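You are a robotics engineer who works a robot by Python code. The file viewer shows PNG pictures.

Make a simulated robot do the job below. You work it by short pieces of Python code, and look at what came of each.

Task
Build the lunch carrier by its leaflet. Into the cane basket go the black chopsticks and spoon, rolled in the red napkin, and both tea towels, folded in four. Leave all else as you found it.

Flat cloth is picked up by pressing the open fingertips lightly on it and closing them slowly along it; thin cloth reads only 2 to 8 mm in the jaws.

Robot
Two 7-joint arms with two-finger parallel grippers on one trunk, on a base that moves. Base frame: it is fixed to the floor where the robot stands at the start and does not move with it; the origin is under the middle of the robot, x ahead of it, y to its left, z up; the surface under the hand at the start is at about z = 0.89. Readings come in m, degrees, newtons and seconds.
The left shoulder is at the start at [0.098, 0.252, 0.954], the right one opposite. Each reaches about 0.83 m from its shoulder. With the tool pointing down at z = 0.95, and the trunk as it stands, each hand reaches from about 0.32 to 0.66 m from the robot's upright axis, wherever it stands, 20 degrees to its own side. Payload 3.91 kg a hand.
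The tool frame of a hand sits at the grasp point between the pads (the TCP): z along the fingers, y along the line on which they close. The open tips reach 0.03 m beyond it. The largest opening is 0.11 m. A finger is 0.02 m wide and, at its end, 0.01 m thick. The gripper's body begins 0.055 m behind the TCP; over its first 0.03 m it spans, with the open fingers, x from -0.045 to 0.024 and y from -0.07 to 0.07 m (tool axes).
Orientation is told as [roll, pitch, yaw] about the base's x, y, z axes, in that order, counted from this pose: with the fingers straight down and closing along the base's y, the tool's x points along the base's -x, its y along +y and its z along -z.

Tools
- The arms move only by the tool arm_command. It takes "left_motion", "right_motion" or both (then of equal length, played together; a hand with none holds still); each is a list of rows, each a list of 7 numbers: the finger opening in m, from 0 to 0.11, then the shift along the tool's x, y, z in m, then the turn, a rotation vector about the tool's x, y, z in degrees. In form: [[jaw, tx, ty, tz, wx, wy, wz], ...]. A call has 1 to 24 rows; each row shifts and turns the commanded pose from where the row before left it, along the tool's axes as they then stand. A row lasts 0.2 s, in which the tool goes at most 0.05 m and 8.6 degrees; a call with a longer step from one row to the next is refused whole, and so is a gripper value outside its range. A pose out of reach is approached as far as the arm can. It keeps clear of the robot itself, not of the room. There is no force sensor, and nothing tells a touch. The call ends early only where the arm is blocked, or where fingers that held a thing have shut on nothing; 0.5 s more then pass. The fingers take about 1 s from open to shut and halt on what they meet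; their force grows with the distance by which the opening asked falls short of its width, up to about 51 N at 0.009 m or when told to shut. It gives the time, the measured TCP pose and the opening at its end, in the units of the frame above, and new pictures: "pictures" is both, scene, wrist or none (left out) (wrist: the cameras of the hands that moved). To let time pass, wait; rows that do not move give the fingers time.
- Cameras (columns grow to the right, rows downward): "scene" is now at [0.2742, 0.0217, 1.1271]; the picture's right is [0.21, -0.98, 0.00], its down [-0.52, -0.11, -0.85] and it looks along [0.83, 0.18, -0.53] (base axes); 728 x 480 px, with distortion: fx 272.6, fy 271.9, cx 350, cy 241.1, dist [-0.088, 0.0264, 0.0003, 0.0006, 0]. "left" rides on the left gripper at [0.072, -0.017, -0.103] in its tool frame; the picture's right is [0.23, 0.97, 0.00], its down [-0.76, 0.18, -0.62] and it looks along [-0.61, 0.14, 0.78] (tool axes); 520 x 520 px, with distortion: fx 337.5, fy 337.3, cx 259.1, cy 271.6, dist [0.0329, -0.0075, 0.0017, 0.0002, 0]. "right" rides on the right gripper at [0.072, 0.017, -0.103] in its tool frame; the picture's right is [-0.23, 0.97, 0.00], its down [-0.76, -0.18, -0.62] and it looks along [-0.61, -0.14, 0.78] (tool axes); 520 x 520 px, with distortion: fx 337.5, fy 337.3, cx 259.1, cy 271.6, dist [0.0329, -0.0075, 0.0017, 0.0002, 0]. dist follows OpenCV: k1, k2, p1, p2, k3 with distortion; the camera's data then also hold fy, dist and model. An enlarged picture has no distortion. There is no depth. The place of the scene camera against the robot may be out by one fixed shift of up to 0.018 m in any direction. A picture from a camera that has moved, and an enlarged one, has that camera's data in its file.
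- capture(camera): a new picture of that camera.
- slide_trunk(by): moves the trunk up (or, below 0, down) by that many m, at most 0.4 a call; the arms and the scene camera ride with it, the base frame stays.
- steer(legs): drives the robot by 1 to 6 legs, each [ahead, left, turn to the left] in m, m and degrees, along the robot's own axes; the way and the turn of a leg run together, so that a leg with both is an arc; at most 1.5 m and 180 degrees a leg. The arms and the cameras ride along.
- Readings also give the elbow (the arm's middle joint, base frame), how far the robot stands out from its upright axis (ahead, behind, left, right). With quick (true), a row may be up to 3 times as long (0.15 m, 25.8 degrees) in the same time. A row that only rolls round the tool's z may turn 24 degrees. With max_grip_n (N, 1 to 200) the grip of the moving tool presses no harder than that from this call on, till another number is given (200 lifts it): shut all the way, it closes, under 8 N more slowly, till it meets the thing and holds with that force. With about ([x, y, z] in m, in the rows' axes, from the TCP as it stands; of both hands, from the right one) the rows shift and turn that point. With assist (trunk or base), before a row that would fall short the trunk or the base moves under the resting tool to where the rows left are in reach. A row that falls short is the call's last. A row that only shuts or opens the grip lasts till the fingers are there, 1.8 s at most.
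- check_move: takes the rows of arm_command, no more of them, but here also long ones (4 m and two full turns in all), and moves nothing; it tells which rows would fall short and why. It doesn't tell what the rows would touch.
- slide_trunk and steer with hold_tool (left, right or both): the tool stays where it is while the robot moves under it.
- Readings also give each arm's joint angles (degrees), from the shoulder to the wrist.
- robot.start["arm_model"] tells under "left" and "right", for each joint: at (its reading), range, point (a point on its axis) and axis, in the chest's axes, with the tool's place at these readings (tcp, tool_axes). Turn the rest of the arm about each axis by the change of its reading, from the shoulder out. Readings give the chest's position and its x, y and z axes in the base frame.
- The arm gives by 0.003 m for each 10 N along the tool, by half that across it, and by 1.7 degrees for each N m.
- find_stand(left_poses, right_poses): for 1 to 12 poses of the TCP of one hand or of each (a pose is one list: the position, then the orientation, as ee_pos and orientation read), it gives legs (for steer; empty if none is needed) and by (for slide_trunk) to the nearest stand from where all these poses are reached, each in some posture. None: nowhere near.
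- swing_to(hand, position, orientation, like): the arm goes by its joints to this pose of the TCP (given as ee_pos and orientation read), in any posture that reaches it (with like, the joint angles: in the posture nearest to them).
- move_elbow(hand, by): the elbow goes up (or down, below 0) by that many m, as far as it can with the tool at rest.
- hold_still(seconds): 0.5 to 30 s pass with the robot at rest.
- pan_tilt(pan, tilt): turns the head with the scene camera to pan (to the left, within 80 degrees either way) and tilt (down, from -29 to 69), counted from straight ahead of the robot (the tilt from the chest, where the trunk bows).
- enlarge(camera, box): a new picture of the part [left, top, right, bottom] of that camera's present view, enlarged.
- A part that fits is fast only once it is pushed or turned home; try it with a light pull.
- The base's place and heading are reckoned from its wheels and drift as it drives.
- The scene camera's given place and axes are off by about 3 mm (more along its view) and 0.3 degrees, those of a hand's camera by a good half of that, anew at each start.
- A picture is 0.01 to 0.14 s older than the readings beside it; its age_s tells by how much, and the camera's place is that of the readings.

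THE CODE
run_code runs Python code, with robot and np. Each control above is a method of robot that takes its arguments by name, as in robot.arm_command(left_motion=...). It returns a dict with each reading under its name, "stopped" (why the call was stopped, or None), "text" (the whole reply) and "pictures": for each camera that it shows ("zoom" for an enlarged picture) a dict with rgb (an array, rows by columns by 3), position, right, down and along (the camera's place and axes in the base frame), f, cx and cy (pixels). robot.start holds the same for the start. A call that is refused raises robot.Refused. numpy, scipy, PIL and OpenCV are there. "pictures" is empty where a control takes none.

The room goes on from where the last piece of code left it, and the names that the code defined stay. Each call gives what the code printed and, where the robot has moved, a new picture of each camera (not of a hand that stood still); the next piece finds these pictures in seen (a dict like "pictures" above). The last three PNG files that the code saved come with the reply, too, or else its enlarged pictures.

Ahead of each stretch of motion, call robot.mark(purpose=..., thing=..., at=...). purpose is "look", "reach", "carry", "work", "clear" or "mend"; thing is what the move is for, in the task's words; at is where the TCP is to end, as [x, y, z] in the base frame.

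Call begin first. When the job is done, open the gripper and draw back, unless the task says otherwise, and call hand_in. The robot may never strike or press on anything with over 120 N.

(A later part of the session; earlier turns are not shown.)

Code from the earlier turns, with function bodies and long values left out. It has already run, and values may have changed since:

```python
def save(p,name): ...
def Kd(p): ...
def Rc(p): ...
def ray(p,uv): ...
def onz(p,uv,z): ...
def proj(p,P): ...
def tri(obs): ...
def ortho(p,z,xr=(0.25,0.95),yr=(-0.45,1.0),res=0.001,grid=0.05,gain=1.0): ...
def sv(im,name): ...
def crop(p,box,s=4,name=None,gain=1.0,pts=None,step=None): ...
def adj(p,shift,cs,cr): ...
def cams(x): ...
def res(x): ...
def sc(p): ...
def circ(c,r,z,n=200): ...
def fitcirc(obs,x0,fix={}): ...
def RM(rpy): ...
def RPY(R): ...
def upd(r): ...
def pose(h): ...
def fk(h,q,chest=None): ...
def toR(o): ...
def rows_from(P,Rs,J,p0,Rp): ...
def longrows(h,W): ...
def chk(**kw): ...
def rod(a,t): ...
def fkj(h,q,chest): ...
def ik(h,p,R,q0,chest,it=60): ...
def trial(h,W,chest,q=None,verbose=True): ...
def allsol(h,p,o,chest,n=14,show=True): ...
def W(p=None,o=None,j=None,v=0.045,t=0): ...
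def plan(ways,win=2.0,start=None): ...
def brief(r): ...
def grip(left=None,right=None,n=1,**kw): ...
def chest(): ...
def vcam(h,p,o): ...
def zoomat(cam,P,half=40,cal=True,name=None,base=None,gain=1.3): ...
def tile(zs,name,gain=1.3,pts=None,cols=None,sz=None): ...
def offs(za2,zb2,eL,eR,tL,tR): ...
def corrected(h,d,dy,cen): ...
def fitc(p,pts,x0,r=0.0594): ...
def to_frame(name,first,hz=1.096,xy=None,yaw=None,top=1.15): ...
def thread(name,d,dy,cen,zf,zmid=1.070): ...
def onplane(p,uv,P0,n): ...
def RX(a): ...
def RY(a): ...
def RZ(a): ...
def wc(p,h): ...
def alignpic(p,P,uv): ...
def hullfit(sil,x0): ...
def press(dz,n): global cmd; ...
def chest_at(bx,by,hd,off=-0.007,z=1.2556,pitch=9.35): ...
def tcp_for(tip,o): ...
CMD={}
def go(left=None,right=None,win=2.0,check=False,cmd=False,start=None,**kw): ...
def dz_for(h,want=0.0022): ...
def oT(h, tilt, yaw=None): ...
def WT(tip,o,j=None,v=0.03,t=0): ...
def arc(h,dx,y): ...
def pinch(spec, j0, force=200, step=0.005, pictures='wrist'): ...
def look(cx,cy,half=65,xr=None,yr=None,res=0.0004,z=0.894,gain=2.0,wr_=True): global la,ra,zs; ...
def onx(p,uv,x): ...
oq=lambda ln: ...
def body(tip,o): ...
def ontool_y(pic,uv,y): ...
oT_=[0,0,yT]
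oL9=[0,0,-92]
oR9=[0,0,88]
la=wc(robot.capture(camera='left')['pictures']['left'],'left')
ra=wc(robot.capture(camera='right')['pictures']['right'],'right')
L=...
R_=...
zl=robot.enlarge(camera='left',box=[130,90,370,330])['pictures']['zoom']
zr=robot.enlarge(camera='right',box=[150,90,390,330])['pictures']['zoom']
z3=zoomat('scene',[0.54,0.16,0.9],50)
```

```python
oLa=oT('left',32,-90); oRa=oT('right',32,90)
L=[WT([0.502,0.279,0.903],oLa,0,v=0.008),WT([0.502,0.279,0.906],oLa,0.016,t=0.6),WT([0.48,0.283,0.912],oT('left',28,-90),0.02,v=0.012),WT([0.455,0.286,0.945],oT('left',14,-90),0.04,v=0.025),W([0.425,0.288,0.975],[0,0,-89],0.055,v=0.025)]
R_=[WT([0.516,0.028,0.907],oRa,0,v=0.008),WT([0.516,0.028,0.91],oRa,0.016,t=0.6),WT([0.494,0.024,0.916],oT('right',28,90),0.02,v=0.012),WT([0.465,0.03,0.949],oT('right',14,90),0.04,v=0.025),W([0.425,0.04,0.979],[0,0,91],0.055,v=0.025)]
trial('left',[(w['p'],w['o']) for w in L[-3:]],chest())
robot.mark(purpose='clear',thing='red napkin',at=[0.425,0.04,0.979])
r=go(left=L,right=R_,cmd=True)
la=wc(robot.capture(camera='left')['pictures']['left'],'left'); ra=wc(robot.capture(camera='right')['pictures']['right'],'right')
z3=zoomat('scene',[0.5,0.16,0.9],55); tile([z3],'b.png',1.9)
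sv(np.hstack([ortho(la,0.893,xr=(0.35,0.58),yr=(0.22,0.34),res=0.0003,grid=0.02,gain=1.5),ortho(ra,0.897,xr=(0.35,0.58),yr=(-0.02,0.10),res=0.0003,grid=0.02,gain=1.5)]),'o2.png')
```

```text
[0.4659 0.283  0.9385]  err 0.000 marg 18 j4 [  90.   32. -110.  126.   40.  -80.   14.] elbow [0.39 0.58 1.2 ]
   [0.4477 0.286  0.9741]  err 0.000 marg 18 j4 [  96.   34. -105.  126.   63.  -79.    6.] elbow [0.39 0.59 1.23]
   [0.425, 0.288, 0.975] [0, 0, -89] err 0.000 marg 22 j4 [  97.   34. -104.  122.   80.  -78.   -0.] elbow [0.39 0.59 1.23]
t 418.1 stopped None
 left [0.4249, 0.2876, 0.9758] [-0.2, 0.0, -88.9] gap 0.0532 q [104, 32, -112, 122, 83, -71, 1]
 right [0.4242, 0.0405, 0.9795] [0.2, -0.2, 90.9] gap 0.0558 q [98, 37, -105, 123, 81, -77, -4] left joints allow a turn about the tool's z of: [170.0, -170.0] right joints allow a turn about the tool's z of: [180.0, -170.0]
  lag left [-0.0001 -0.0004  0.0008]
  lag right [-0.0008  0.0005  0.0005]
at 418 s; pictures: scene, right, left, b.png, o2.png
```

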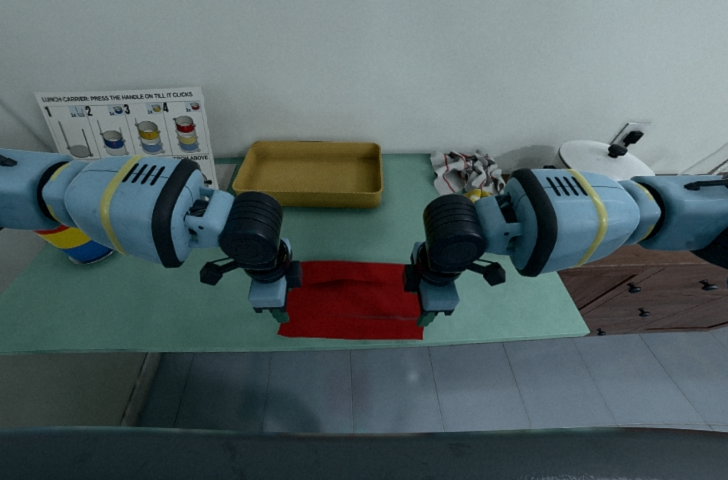

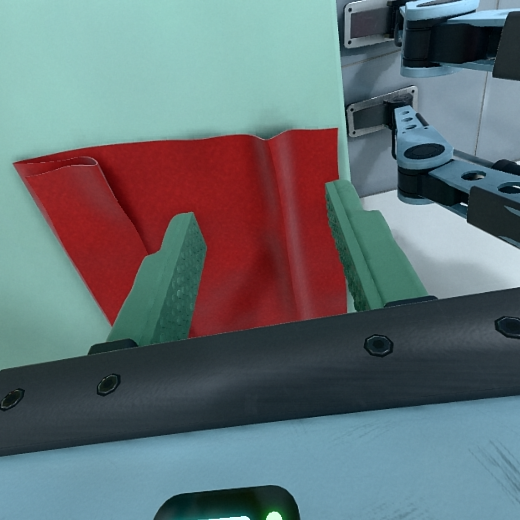

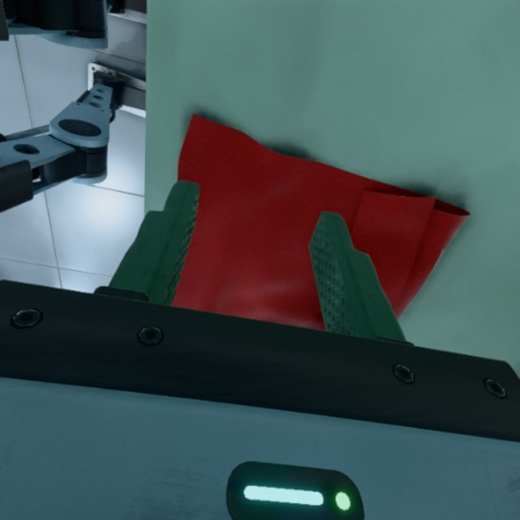

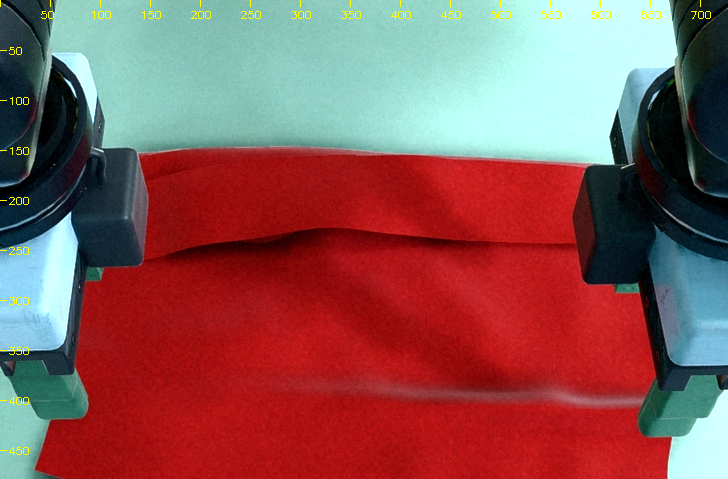

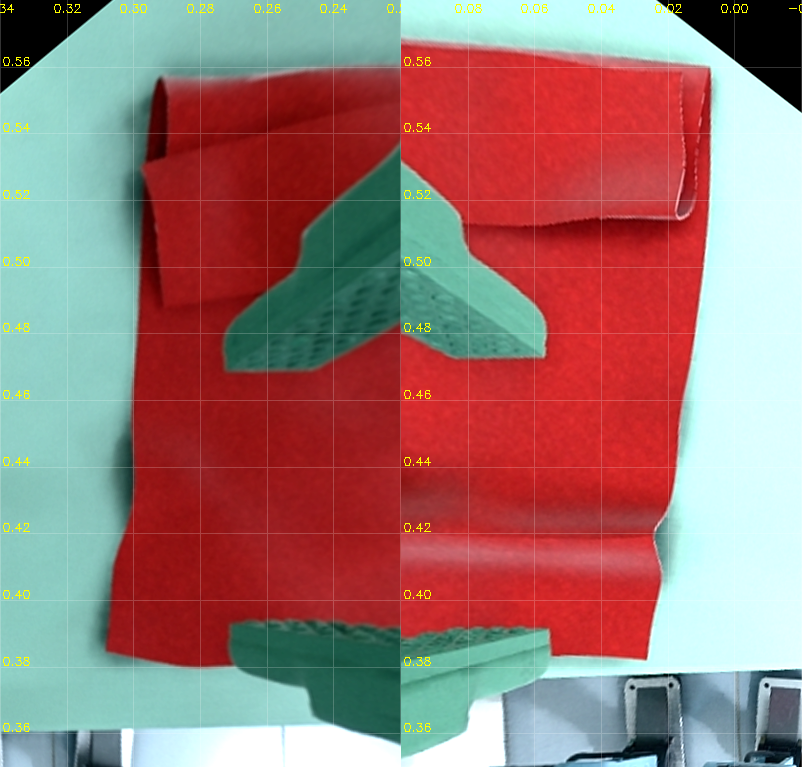

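```python
oL9=[0,0,-89]; oR9=[0,0,90]
robot.mark(purpose='reach',thing='red napkin',at=[0.4085,0.04,0.923])
r=go(left=[W([0.412,0.287,0.935],oL9,0.043,v=0.02),W([0.412,0.287,0.9188],oL9,0.043,v=0.008)],right=[W([0.4095,0.04,0.939],oR9,0.043,v=0.02),W([0.4095,0.04,0.9232],oR9,0.043,v=0.008)])
robot.mark(purpose='work',thing='red napkin',at=[0.43,0.04,0.923])
r=pinch({'left':([0.018,0,0],dz_for('left',0.0026)),'right':([0.018,0,0],dz_for('right',0.0026))},0.043,step=0.004)
zl=robot.enlarge(camera='left',box=[130,90,370,330])['pictures']['zoom']; zr=robot.enlarge(camera='right',box=[150,90,390,330])['pictures']['zoom']
tile([zl,zr],'a.png',1.8)
z3=zoomat('scene',[0.48,0.16,0.9],55); tile([z3],'b.png',1.9)
```

```text
t 419.8 stopped None
 left [0.4121, 0.2877, 0.9206] [0.1, 0.0, -89.0] gap 0.0428 q [98, 31, -117, 120, 75, -67, 4]
 right [0.4096, 0.0402, 0.9251] [-0.4, 0.2, 89.9] gap 0.0429 q [93, 35, -110, 122, 72, -73, 0] left joints allow a turn about the tool's z of: [180.0, -170.0] right joints allow a turn about the tool's z of: [180.0, -180.0]
  lag left [0.0001 0.0007 0.0018]
  lag right [0.0001 0.0002 0.0019]
t 422.1 stopped None
 left [0.4292, 0.2871, 0.9208] [0.2, -0.1, -89.1] gap 0.0019 q [98, 30, -116, 117, 77, -67, 1]
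 right [0.4268, 0.0401, 0.9251] [0.0, 0.0, 90.3] gap 0.0019 q [93, 35, -109, 118, 74, -72, -4] left joints allow a turn about the tool's z of: [170.0, -180.0] right joints allow a turn about the tool's z of: [180.0, -170.0]
  lag left [-0.0008  0.0001  0.0028]
  lag right [-0.0007  0.0001  0.0026]
at 422 s; pictures: scene, right, left, a.png, b.png
```

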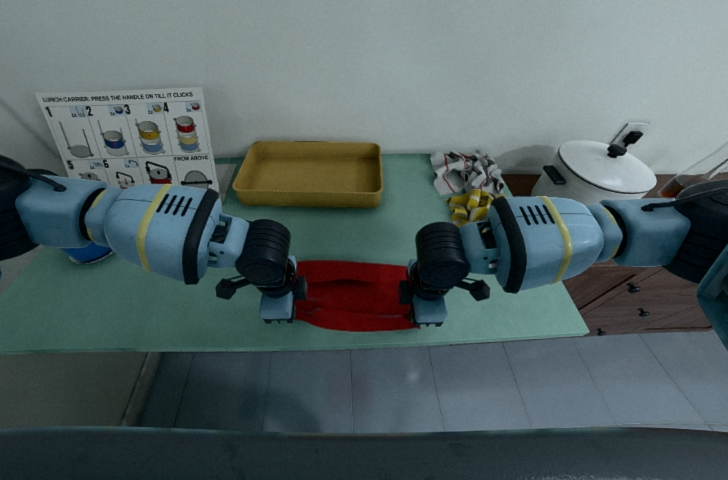

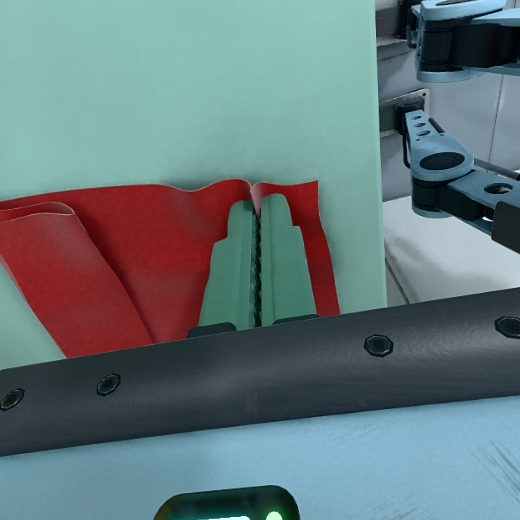

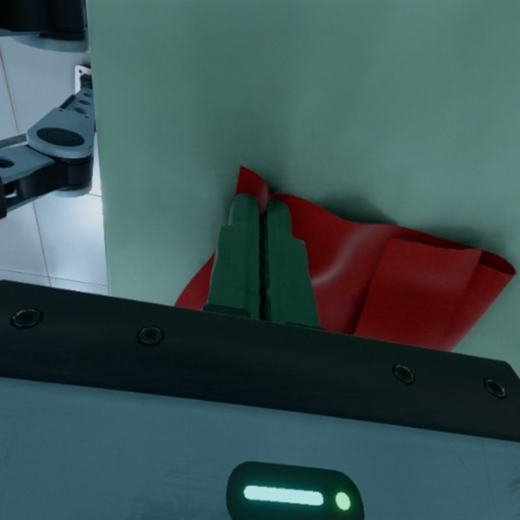

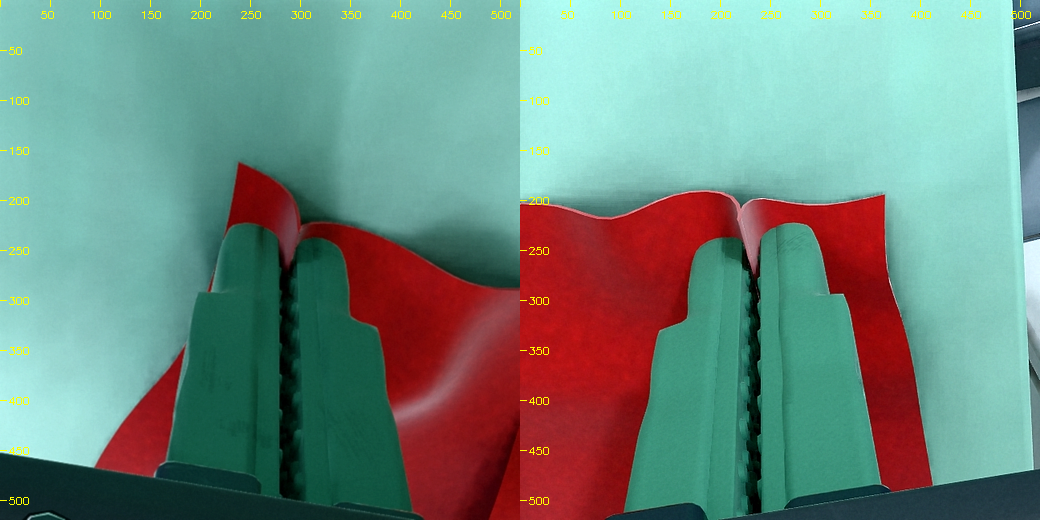

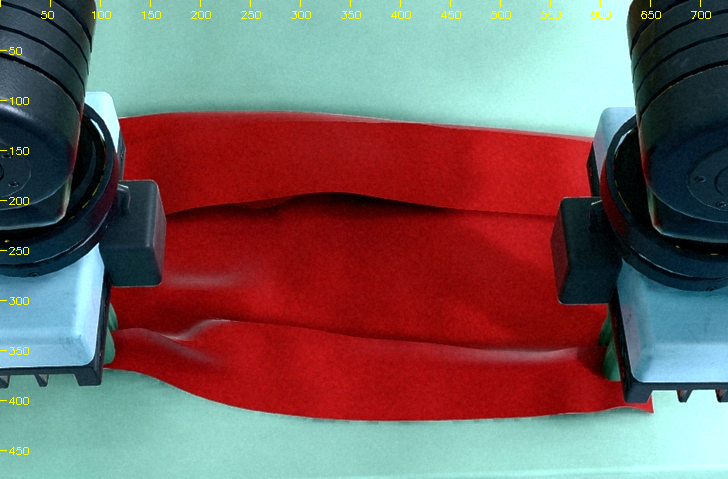

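```python
PP=[(0.438,0.922,0,0.014),(0.472,0.962,-4,0.02),(0.52,0.98,-9,0.02),(0.565,0.962,-15,0.018),(0.592,0.935,-20,0.014),(0.602,0.915,-22,0.01)]
L=[WT([x,0.286,z],oT('left',t,-90),0,v=v) for x,z,t,v in PP]
R_=[WT([x+0.012*min(i,3)/3,0.039-0.0012*i,z+0.004+(0.006 if 1<=i<=3 else 0)],oT('right',t,90),0,v=v) for i,(x,z,t,v) in enumerate(PP)]
trial('left',[(w['p'],w['o']) for w in L[-2:]],chest()); trial('right',[(w['p'],w['o']) for w in R_[-2:]],chest())
robot.mark(purpose='work',thing='red napkin',at=list(map(float,R_[-1]['p'])))
r=go(left=L,right=R_,cmd=True)
zl=robot.enlarge(camera='left',box=[30,60,350,380])['pictures']['zoom']; zr=robot.enlarge(camera='right',box=[170,60,490,380])['pictures']['zoom']
tile([zl,zr],'a.png',1.8)
z3=zoomat('scene',[0.56,0.16,0.9],52); tile([z3],'b.png',1.9)
```

```text
[0.6023 0.286  0.9632]  err 0.000 marg 25 j6 [  94.   12. -104.   54.  108.  -90.  -50.] elbow [0.43 0.46 1.22]
   [0.6132 0.286  0.9428]  err 0.000 marg 22 j6 [  90.    7. -103.   42.  107.  -93.  -56.] elbow [0.43 0.43 1.2 ]
   [0.6143 0.0342 0.9672]  err 0.000 marg 23 j6 [  94.   12. -103.   50.  108.  -92.  -54.] elbow [ 0.42 -0.12  1.22]
   [0.6252 0.033  0.9468]  err 0.000 marg 21 j6 [  90.    7. -103.   37.  107.  -94.  -61.] elbow [ 0.42 -0.09  1.2 ]
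t 426.6 stopped None
 left [0.6124, 0.2863, 0.9433] [-21.8, -0.3, -89.9] gap 0.0018 q [92, 8, -105, 44, 109, -91, -55]
 right [0.6249, 0.0326, 0.9478] [21.8, 0.1, 90.1] gap 0.0019 q [90, 7, -101, 38, 105, -95, -60] left joints allow a turn about the tool's z of: [110.0, -230.0] right joints allow a turn about the tool's z of: [230.0, -110.0]
  lag left [-0.0008  0.0003  0.0005]
  lag right [-0.0003 -0.0004  0.001 ]
at 427 s; pictures: scene, right, left, a.png, b.png
```

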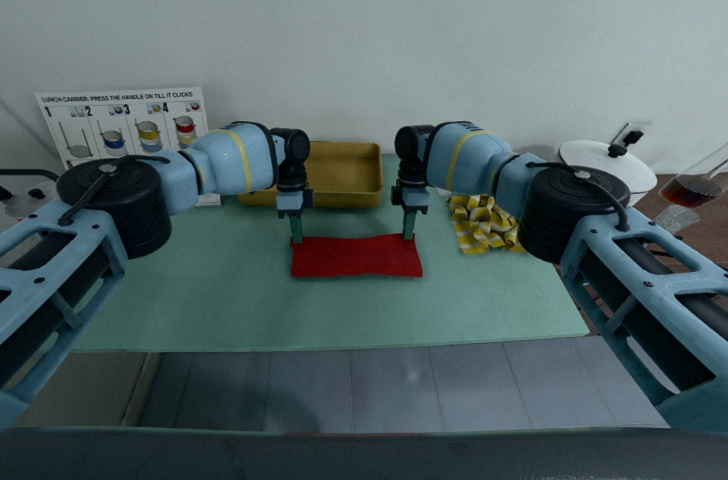

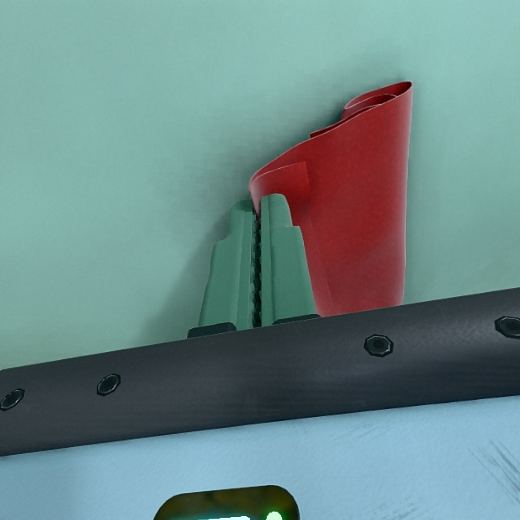

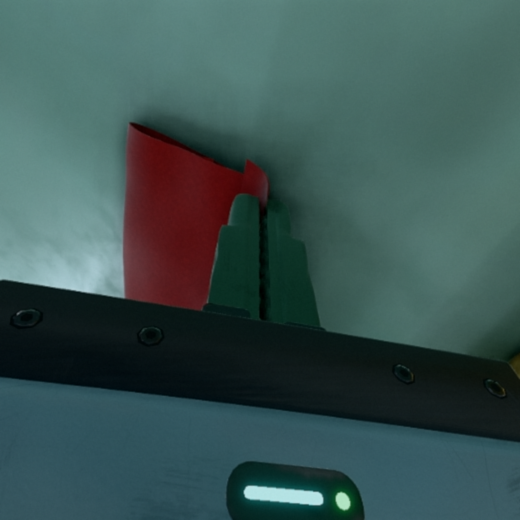

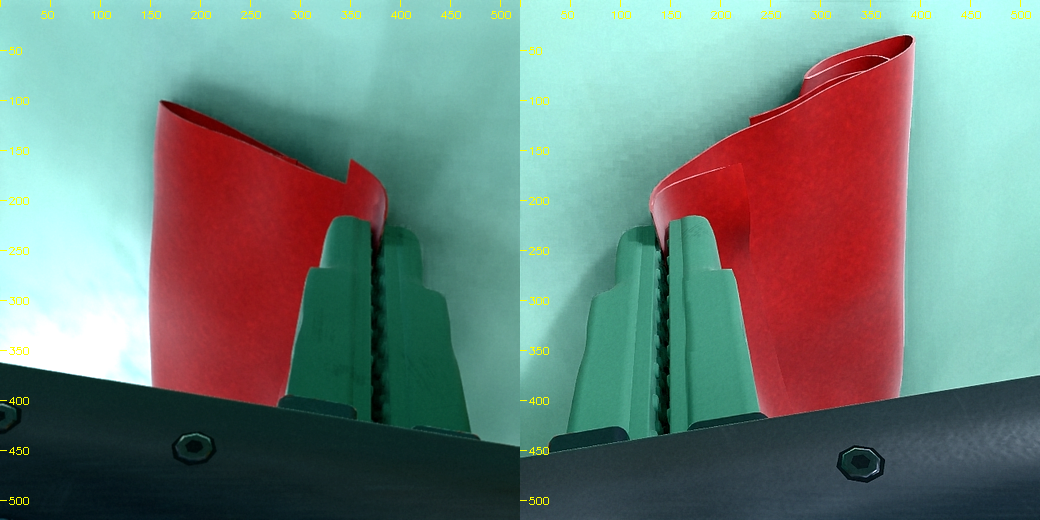

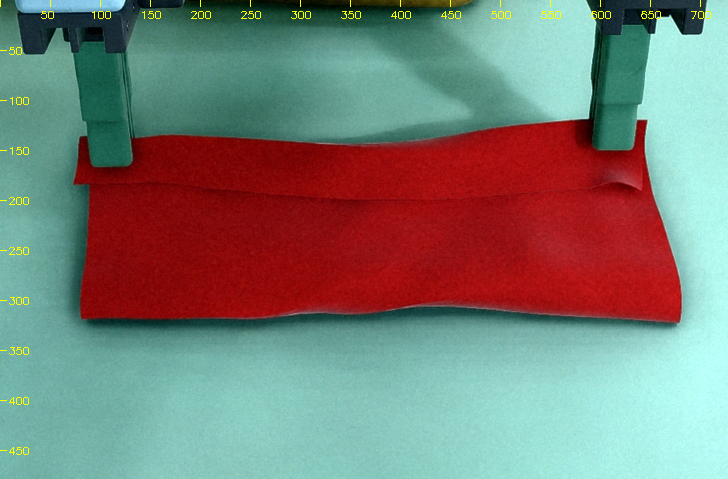

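```python
oLb=oT('left',-22,-90); oRb=oT('right',-22,90)
L=[WT([0.606,0.286,0.903],oLb,0,v=0.008),WT([0.606,0.286,0.905],oLb,0.014,t=0.6),WT([0.62,0.289,0.915],oT('left',-16,-90),0.02,v=0.012),W([0.60,0.295,0.975],oT('left',-5,-90),0.04,v=0.025),W([0.55,0.29,0.98],[0,0,-90],0.06,v=0.025)]
R_=[WT([0.618,0.033,0.907],oRb,0,v=0.008),WT([0.618,0.033,0.909],oRb,0.014,t=0.6),WT([0.632,0.03,0.919],oT('right',-16,90),0.02,v=0.012),W([0.61,0.022,0.979],oT('right',-5,90),0.04,v=0.025),W([0.555,0.025,0.984],[0,0,90],0.06,v=0.025)]
robot.mark(purpose='clear',thing='red napkin',at=[0.555,0.025,0.984])
r=go(left=L,right=R_,cmd=True)
la=wc(robot.capture(camera='left')['pictures']['left'],'left'); ra=wc(robot.capture(camera='right')['pictures']['right'],'right')
z3=zoomat('scene',[0.56,0.16,0.9],52); tile([z3],'b.png',1.9)
sv(np.hstack([ortho(la,0.895,xr=(0.48,0.68),yr=(0.22,0.34),res=0.0003,grid=0.02,gain=1.8),ortho(ra,0.899,xr=(0.48,0.68),yr=(-0.03,0.09),res=0.0003,grid=0.02,gain=1.6)]),'o2.png')
zl=robot.enlarge(camera='left',box=[130,80,390,340])['pictures']['zoom']; zr=robot.enlarge(camera='right',box=[130,80,390,340])['pictures']['zoom']
tile([zl,zr],'a.png',1.9)
```

```text
t 429.1 stopped None
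 left [0.5497, 0.291, 0.9803] [0.1, 0.1, -89.8] gap 0.0607 q [105, 26, -112, 95, 93, -70, -23]
 right [0.555, 0.0238, 0.9843] [-0.2, 0.0, 89.8] gap 0.0606 q [100, 31, -104, 95, 89, -76, -26] left joints allow a turn about the tool's z of: [140.0, -200.0] right joints allow a turn about the tool's z of: [200.0, -140.0]
  lag left [-0.0003  0.001   0.0003]
  lag right [ 0.     -0.0012  0.0003]
at 429 s; pictures: scene, right, left, b.png, o2.png, a.png
```

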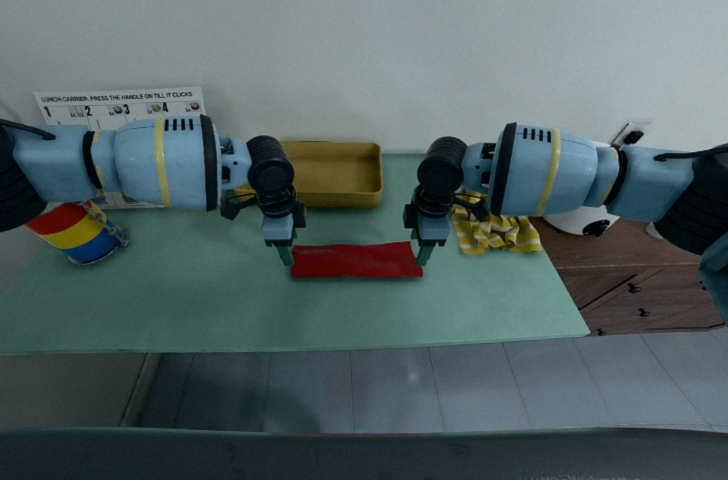

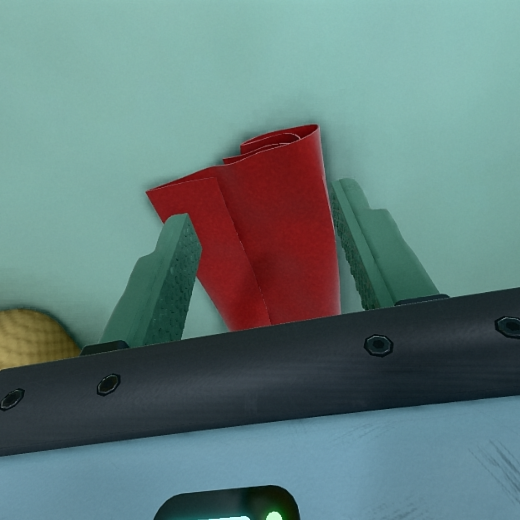

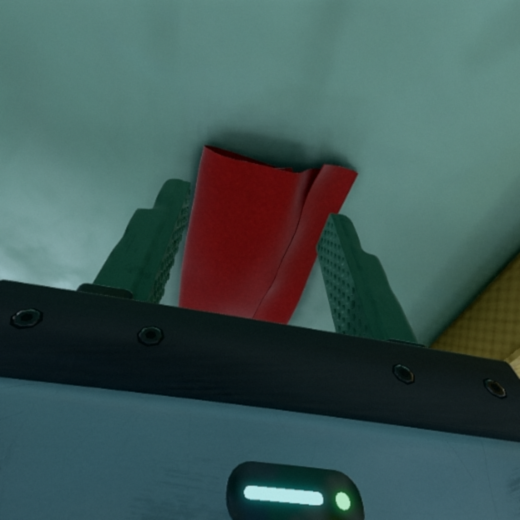

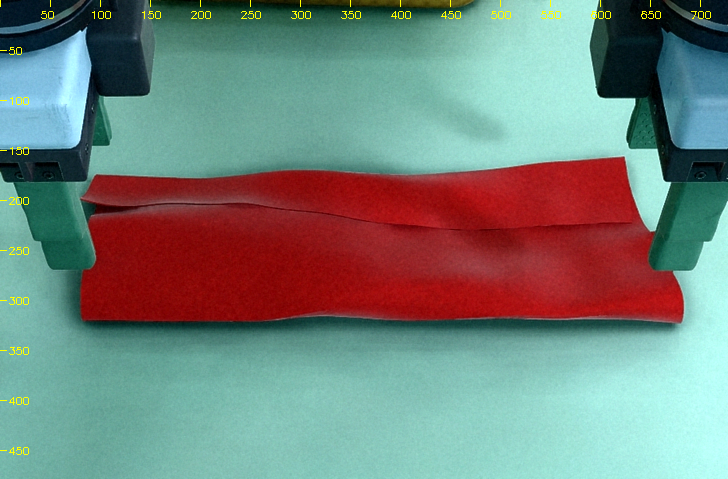

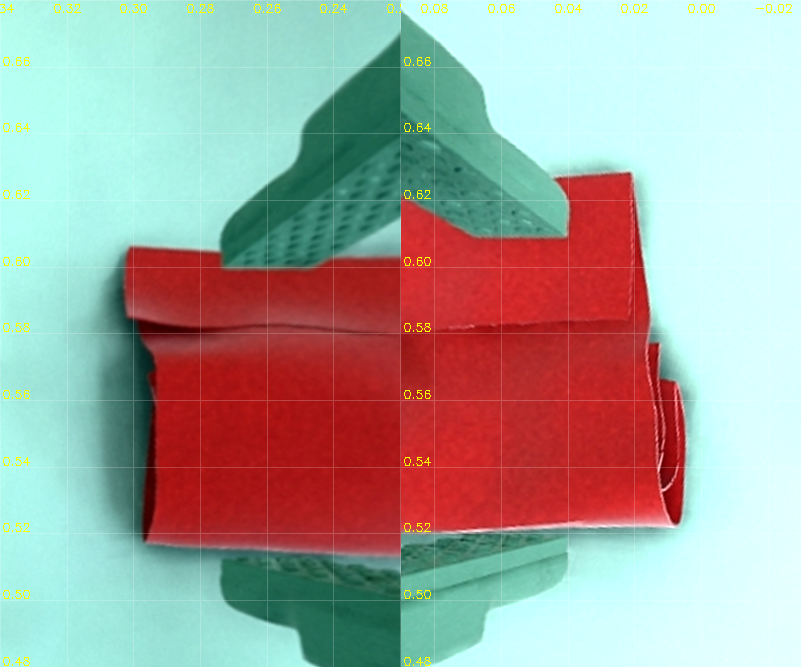

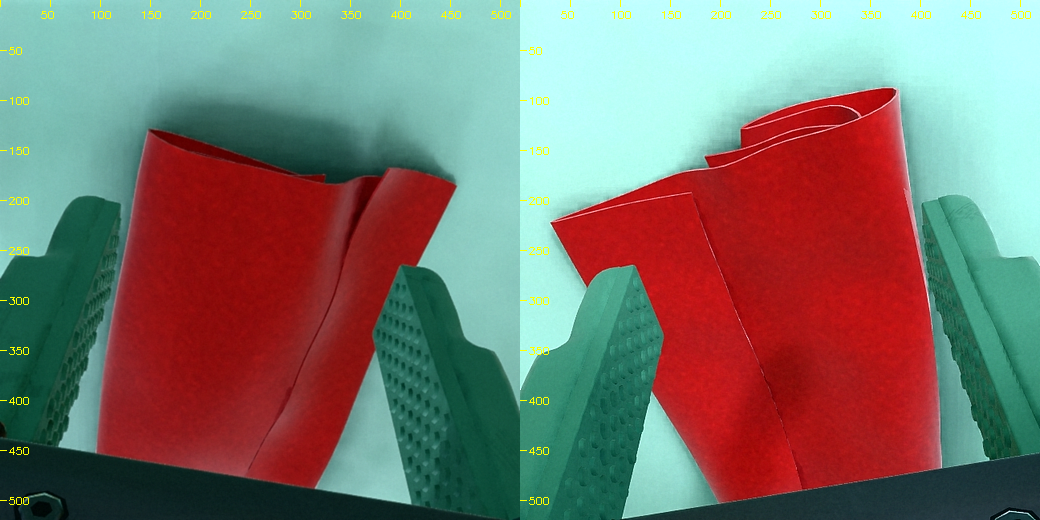

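```python
zk=zoomat('scene',[0.85,0.28,0.92],62); tile([zk],'a.png',1.6)
zt=zoomat('scene',[0.80,-0.22,0.91],60); tile([zt],'b.png',1.6)
sv(np.hstack([ortho(zk,0.953,xr=(0.70,1.0),yr=(0.05,0.52),res=0.0007,grid=0.02,gain=1.6)]),'o2.png')
```

```text
at 429 s; pictures: a.png, b.png, o2.png
```

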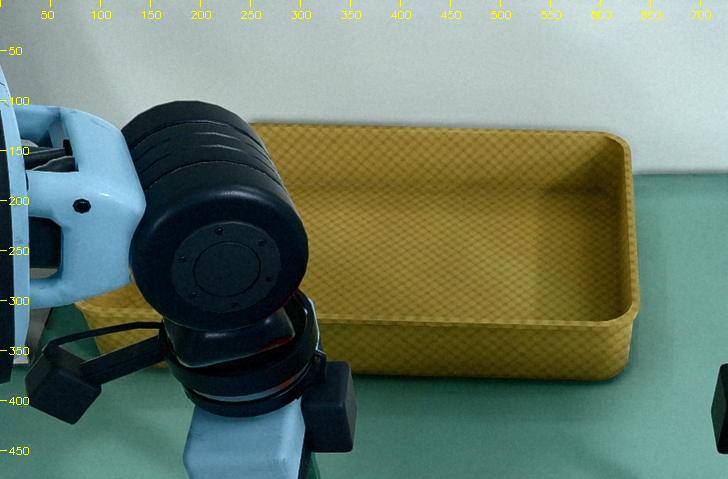

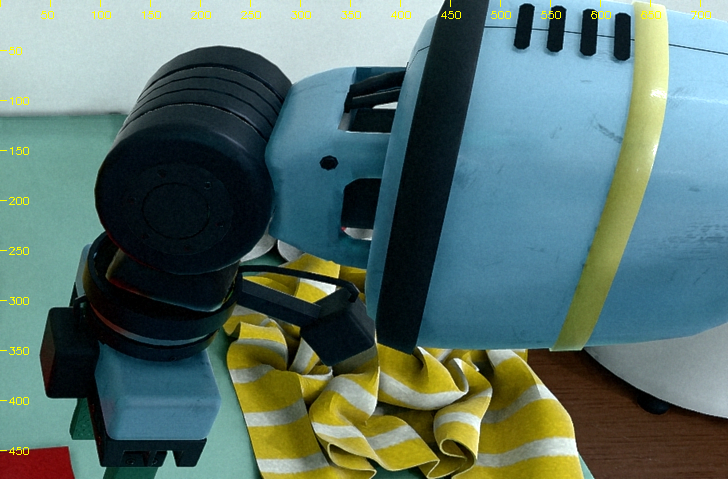

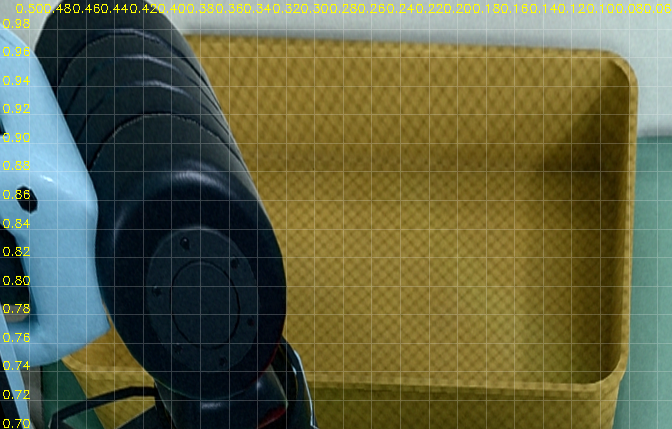

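```python
oL9=[0,0,-90]; oR9=[0,0,90]
robot.mark(purpose='reach',thing='cutlery rolled in the red napkin',at=[0.543,0.026,0.924])
r=go(left=[W([0.541,0.285,0.945],oL9,0.06,v=0.02),W([0.541,0.285,0.9198],oL9,0.06,v=0.008)],right=[W([0.543,0.026,0.949],oR9,0.06,v=0.02),W([0.543,0.026,0.9242],oR9,0.06,v=0.008)])
zl=robot.enlarge(camera='left',box=[130,90,390,350])['pictures']['zoom']; zr=robot.enlarge(camera='right',box=[130,90,390,350])['pictures']['zoom']
tile([zl,zr],'a.png',1.9)
z3=zoomat('scene',[0.56,0.16,0.9],52); tile([z3],'b.png',1.9)
```

```text
t 430.9 stopped None
 left [0.5411, 0.2846, 0.9215] [0.1, -0.3, -90.2] gap 0.0607 q [98, 24, -114, 92, 88, -66, -22]
 right [0.5431, 0.0266, 0.9268] [-0.4, 0.0, 90.3] gap 0.0604 q [95, 30, -108, 94, 84, -70, -25] left joints allow a turn about the tool's z of: [150.0, -190.0] right joints allow a turn about the tool's z of: [200.0, -140.0]
  lag left [ 0.0001 -0.0004  0.0017]
  lag right [0.0001 0.0006 0.0026]
at 431 s; pictures: scene, right, left, a.png, b.png
```

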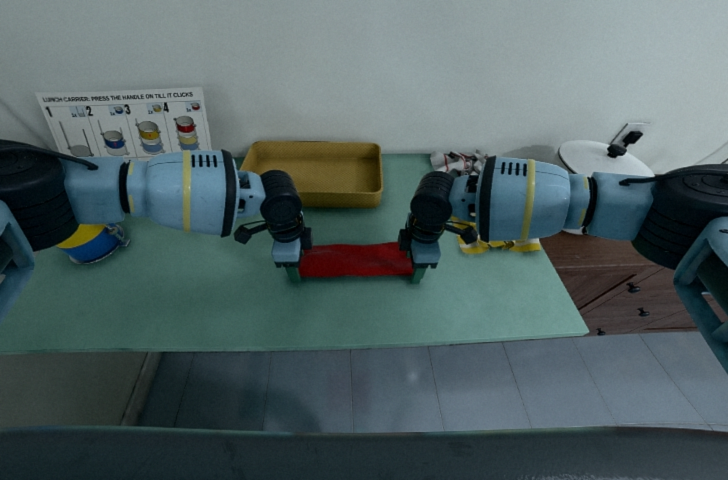

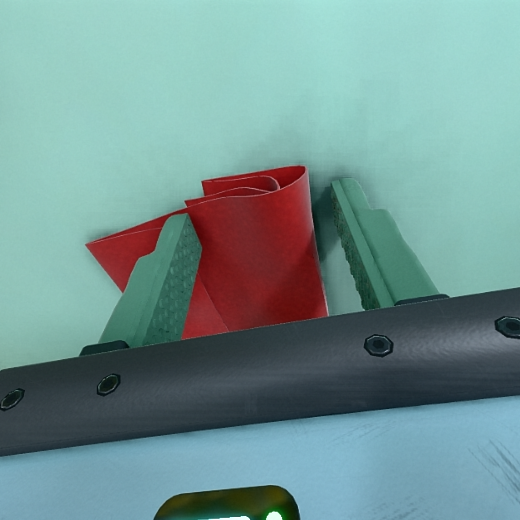

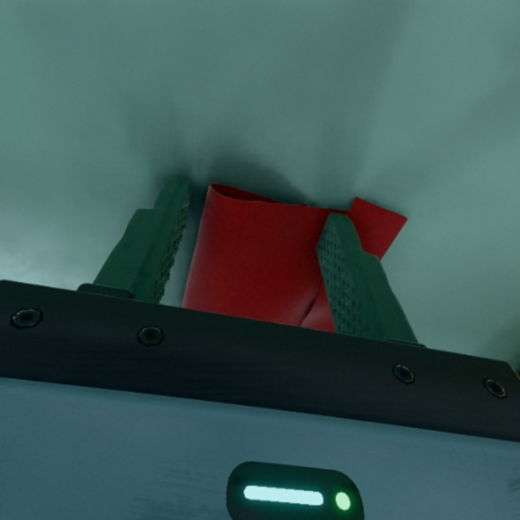

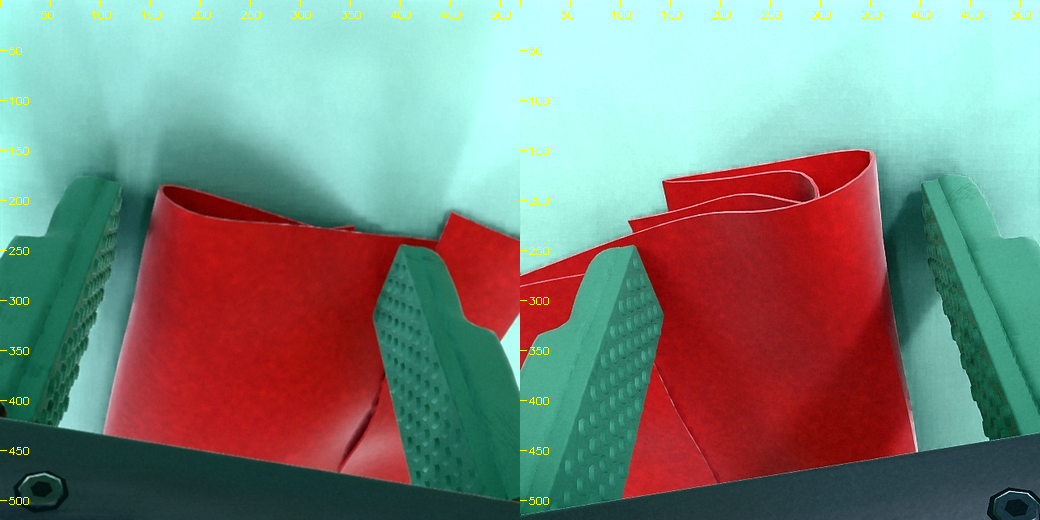

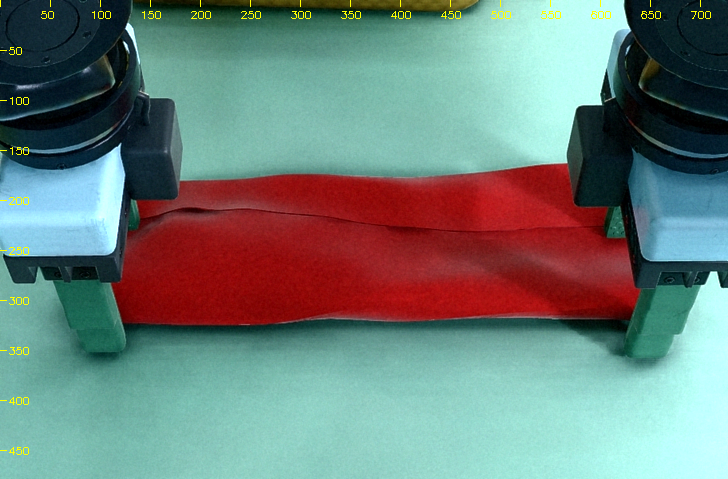

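```python
r=pinch({'left':([0.003,0,0],dz_for('left',0.0012)),'right':([0.004,0,0],dz_for('right',0.0012))},0.06,force=30,step=0.006)
zl=robot.enlarge(camera='left',box=[160,120,360,320])['pictures']['zoom']; zr=robot.enlarge(camera='right',box=[160,120,360,320])['pictures']['zoom']
tile([zl,zr],'a.png',1.9)
z3=zoomat('scene',[0.56,0.16,0.9],52); tile([z3],'b.png',1.9)
```

```text
t 445.5 stopped None
 left [0.5441, 0.2842, 0.9219] [0.1, -0.5, -90.4] gap 0.004 q [98, 24, -113, 92, 88, -66, -22]
 right [0.5469, 0.0274, 0.9275] [0.1, -0.1, 90.2] gap 0.0037 q [94, 30, -107, 93, 85, -71, -26] left joints allow a turn about the tool's z of: [150.0, -190.0] right joints allow a turn about the tool's z of: [200.0, -140.0]
  lag left [ 0.0001 -0.0008  0.0016]
  lag right [-0.0001  0.0014  0.0019]
at 446 s; pictures: scene, right, left, a.png, b.png
```

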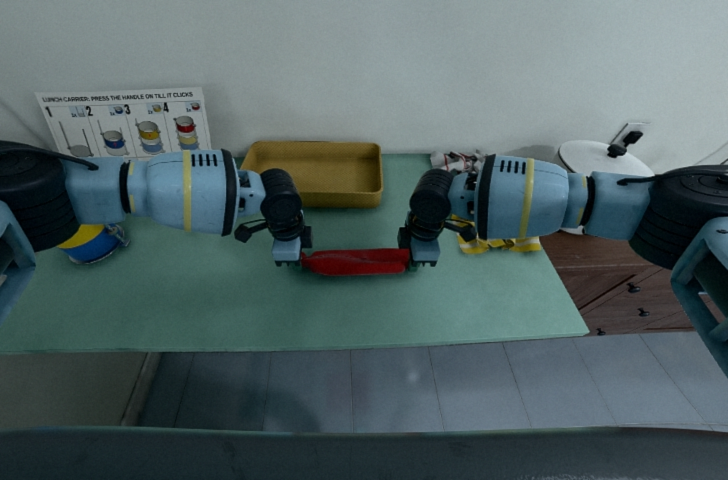

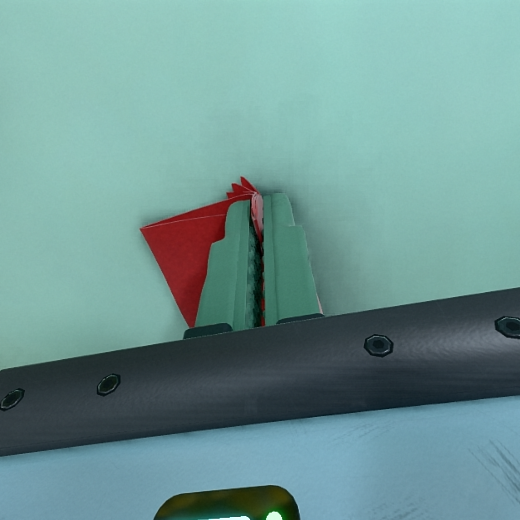

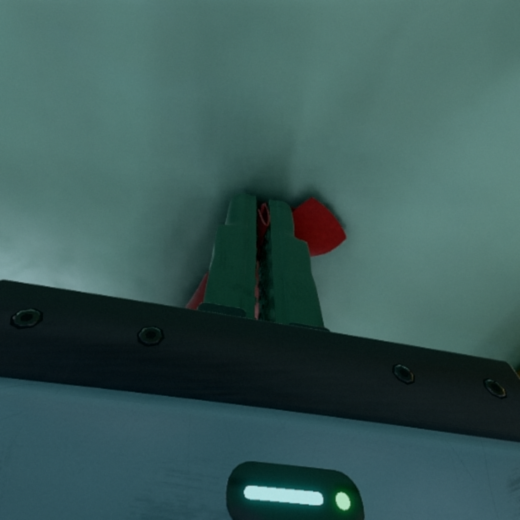

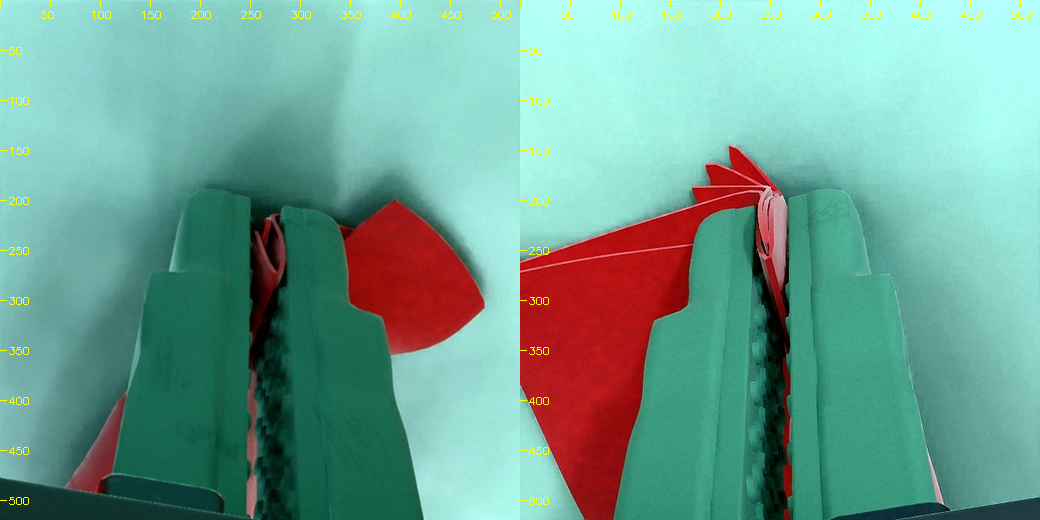

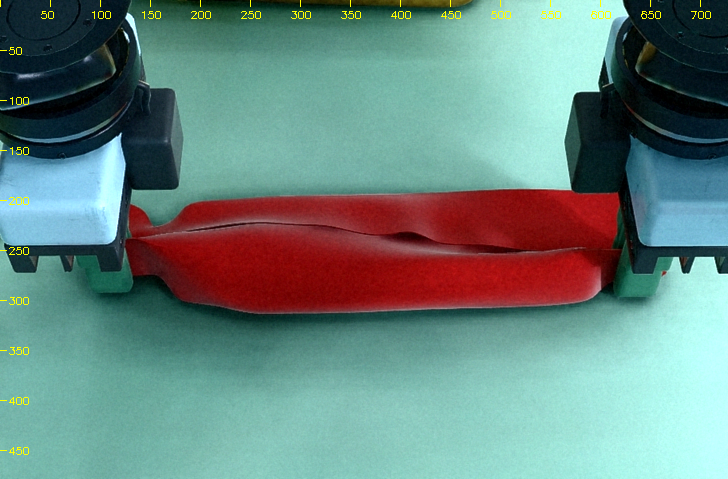

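```python
robot.mark(purpose='carry',thing='cutlery rolled in the red napkin',at=[0.546,0.028,0.985])
r=go(left=[W([0.544,0.284,0.94],oL9,0,v=0.008),W([0.545,0.284,0.98],oL9,0,v=0.014)],right=[W([0.547,0.028,0.945],oR9,0,v=0.008),W([0.549,0.028,0.985],oR9,0,v=0.014)],cmd=True)
zl=robot.enlarge(camera='left',box=[160,120,360,320])['pictures']['zoom']; zr=robot.enlarge(camera='right',box=[160,120,360,320])['pictures']['zoom']
tile([zl,zr],'a.png',1.9)
z3=zoomat('scene',[0.55,0.16,0.95],56); tile([z3],'b.png',1.9)
```

```text
t 447.5 stopped None
 left [0.5448, 0.284, 0.98] [-0.1, -0.3, -90.3] gap 0.004 q [104, 26, -111, 95, 93, -71, -22]
 right [0.5488, 0.0282, 0.9853] [0.0, 0.1, 90.2] gap 0.0037 q [100, 31, -105, 96, 90, -76, -25] left joints allow a turn about the tool's z of: [150.0, -190.0] right joints allow a turn about the tool's z of: [190.0, -140.0]
  lag left [-0.0002  0.     -0.    ]
  lag right [-0.0002  0.0002  0.0003]
at 449 s; pictures: scene, right, left, a.png, b.png
```

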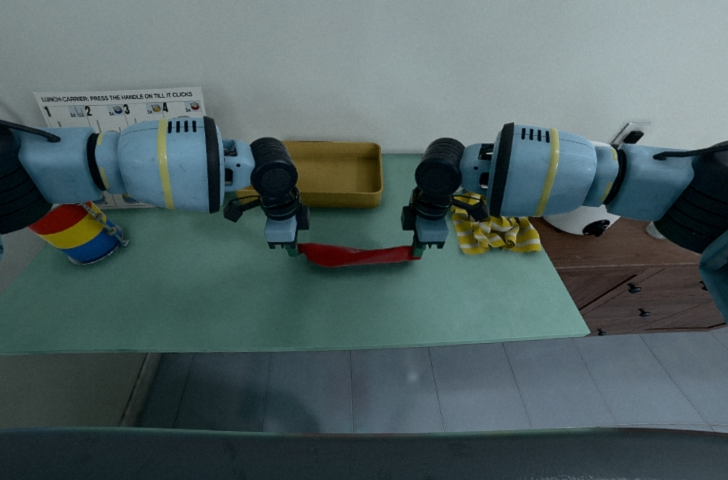

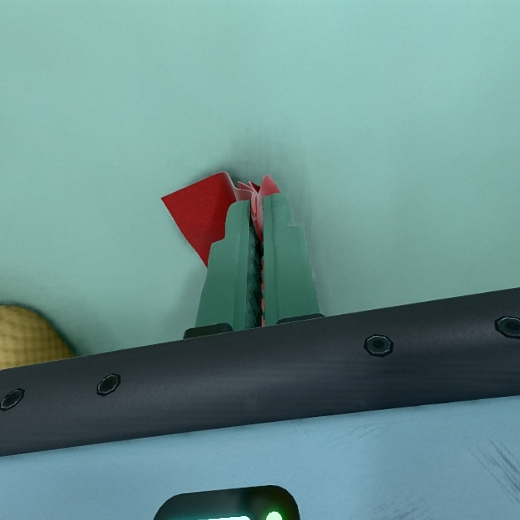

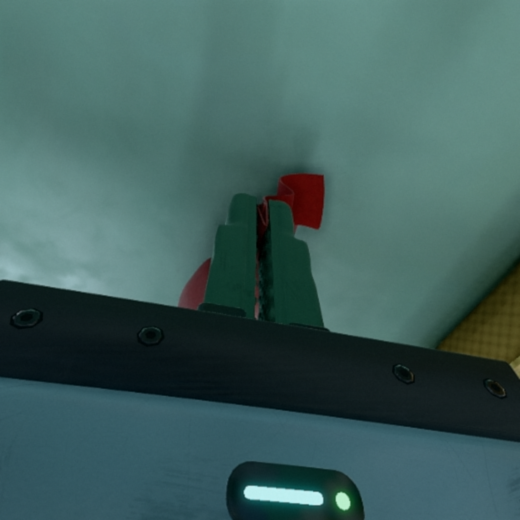

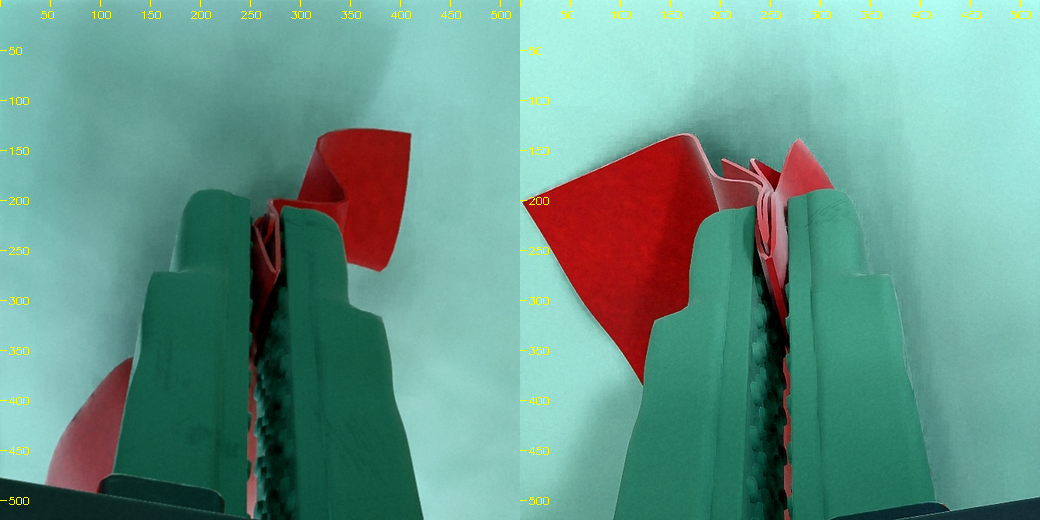

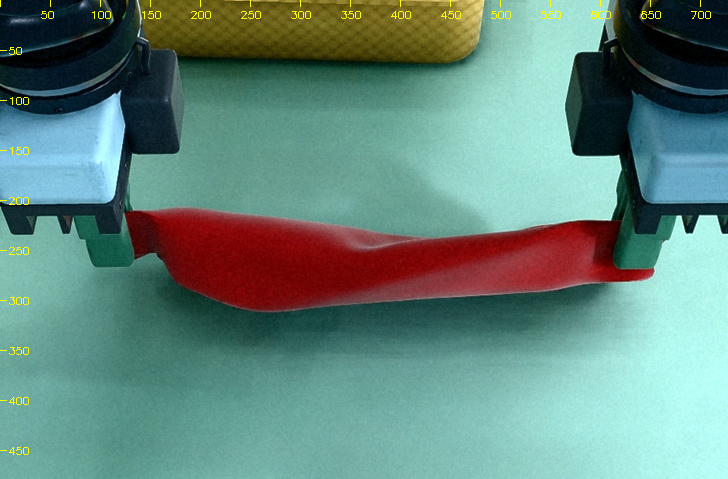

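```python
oLc=oT('left',20,-90); oRc=oT('right',20,90)
robot.mark(purpose='carry',thing='cutlery rolled in the red napkin',at=[0.70,0.12,1.08])
r=go(left=[WT([0.575,0.284,1.0],oT('left',10,-90),0,v=0.025),WT([0.60,0.284,1.05],oLc,0,v=0.025)],right=[WT([0.579,0.028,1.005],oT('right',10,90),0,v=0.025),WT([0.604,0.028,1.055],oRc,0,v=0.025)],cmd=True)
r=upd(robot.steer(legs=[[0.113,0.092,0]])); brief(r); print(r['text'][:600])
for h in ('left','right'): CMD[h]=pose(h)
zl=robot.enlarge(camera='left',box=[160,80,400,320])['pictures']['zoom']; zr=robot.enlarge(camera='right',box=[120,80,360,320])['pictures']['zoom']
tile([zl,zr],'a.png',1.7)
zk=zoomat('scene',[0.80,0.28,0.96],75); tile([zk],'b.png',1.7)
```

```text
t 450.4 stopped None
 left [0.59, 0.2843, 1.0779] [20.1, -0.3, -90.4] gap 0.004 q [114, 29, -110, 102, 81, -70, -14]
 right [0.5942, 0.0285, 1.0837] [-20.0, 0.1, 89.9] gap 0.0037 q [110, 33, -103, 103, 78, -74, -19] left joints allow a turn about the tool's z of: [150.0, -190.0] right joints allow a turn about the tool's z of: [190.0, -150.0]
  lag left [ 0.0003  0.0003 -0.0003]
  lag right [0.0005 0.0005 0.0005]
t 458.1 stopped stopped in leg 1: the robot was blocked; the commanded pose is now the measured one
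 left [0.6696, 0.3499, 1.0772] [20.0, -0.3, -90.3] gap 0.004 q [114, 29, -110, 102, 81, -70, -14]
 right [0.6743, 0.0945, 1.0827] [-19.9, 0.1, 90.1] gap 0.0037 q [110, 33, -103, 103, 78, -74, -19] stopped in leg 1: the robot was blocked; the commanded pose is now the measured one
t: 458.1
left_ee_pos: [0.6696, 0.3499, 1.0772]
left_orientation: [20.0, -0.3, -90.3]
left_finger_gap: 0.004
left_joint angles: [114.5, 28.6, -109.5, 102.2, 81.3, -69.5, -14.2]
left_elbow: [0.4741, 0.6221, 1.3259]
right_ee_pos: [0.6743, 0.0945, 1.0827]
right_orientation: [-19.9, 0.1, 90.1]
right_finger_gap: 0.0037
right_joint angles: [110.1, 33.4, -103.0, 102.6, 78.5, -74.4, -18.6]
right_elbow: [0.465, -0.1751, 1.304]
trunk travel left (down, up): [-0.507, 0.008]
robot x, y, heading: [0.1657, 0.2339, -0.1]
stands out: [0.54, 0.28, 0.46, 0.48]
chest position: [0.1568, 0.2366, 1.2568]
chest axes:
at 460 s; pictures: scene, right, left, a.png, b.png
```

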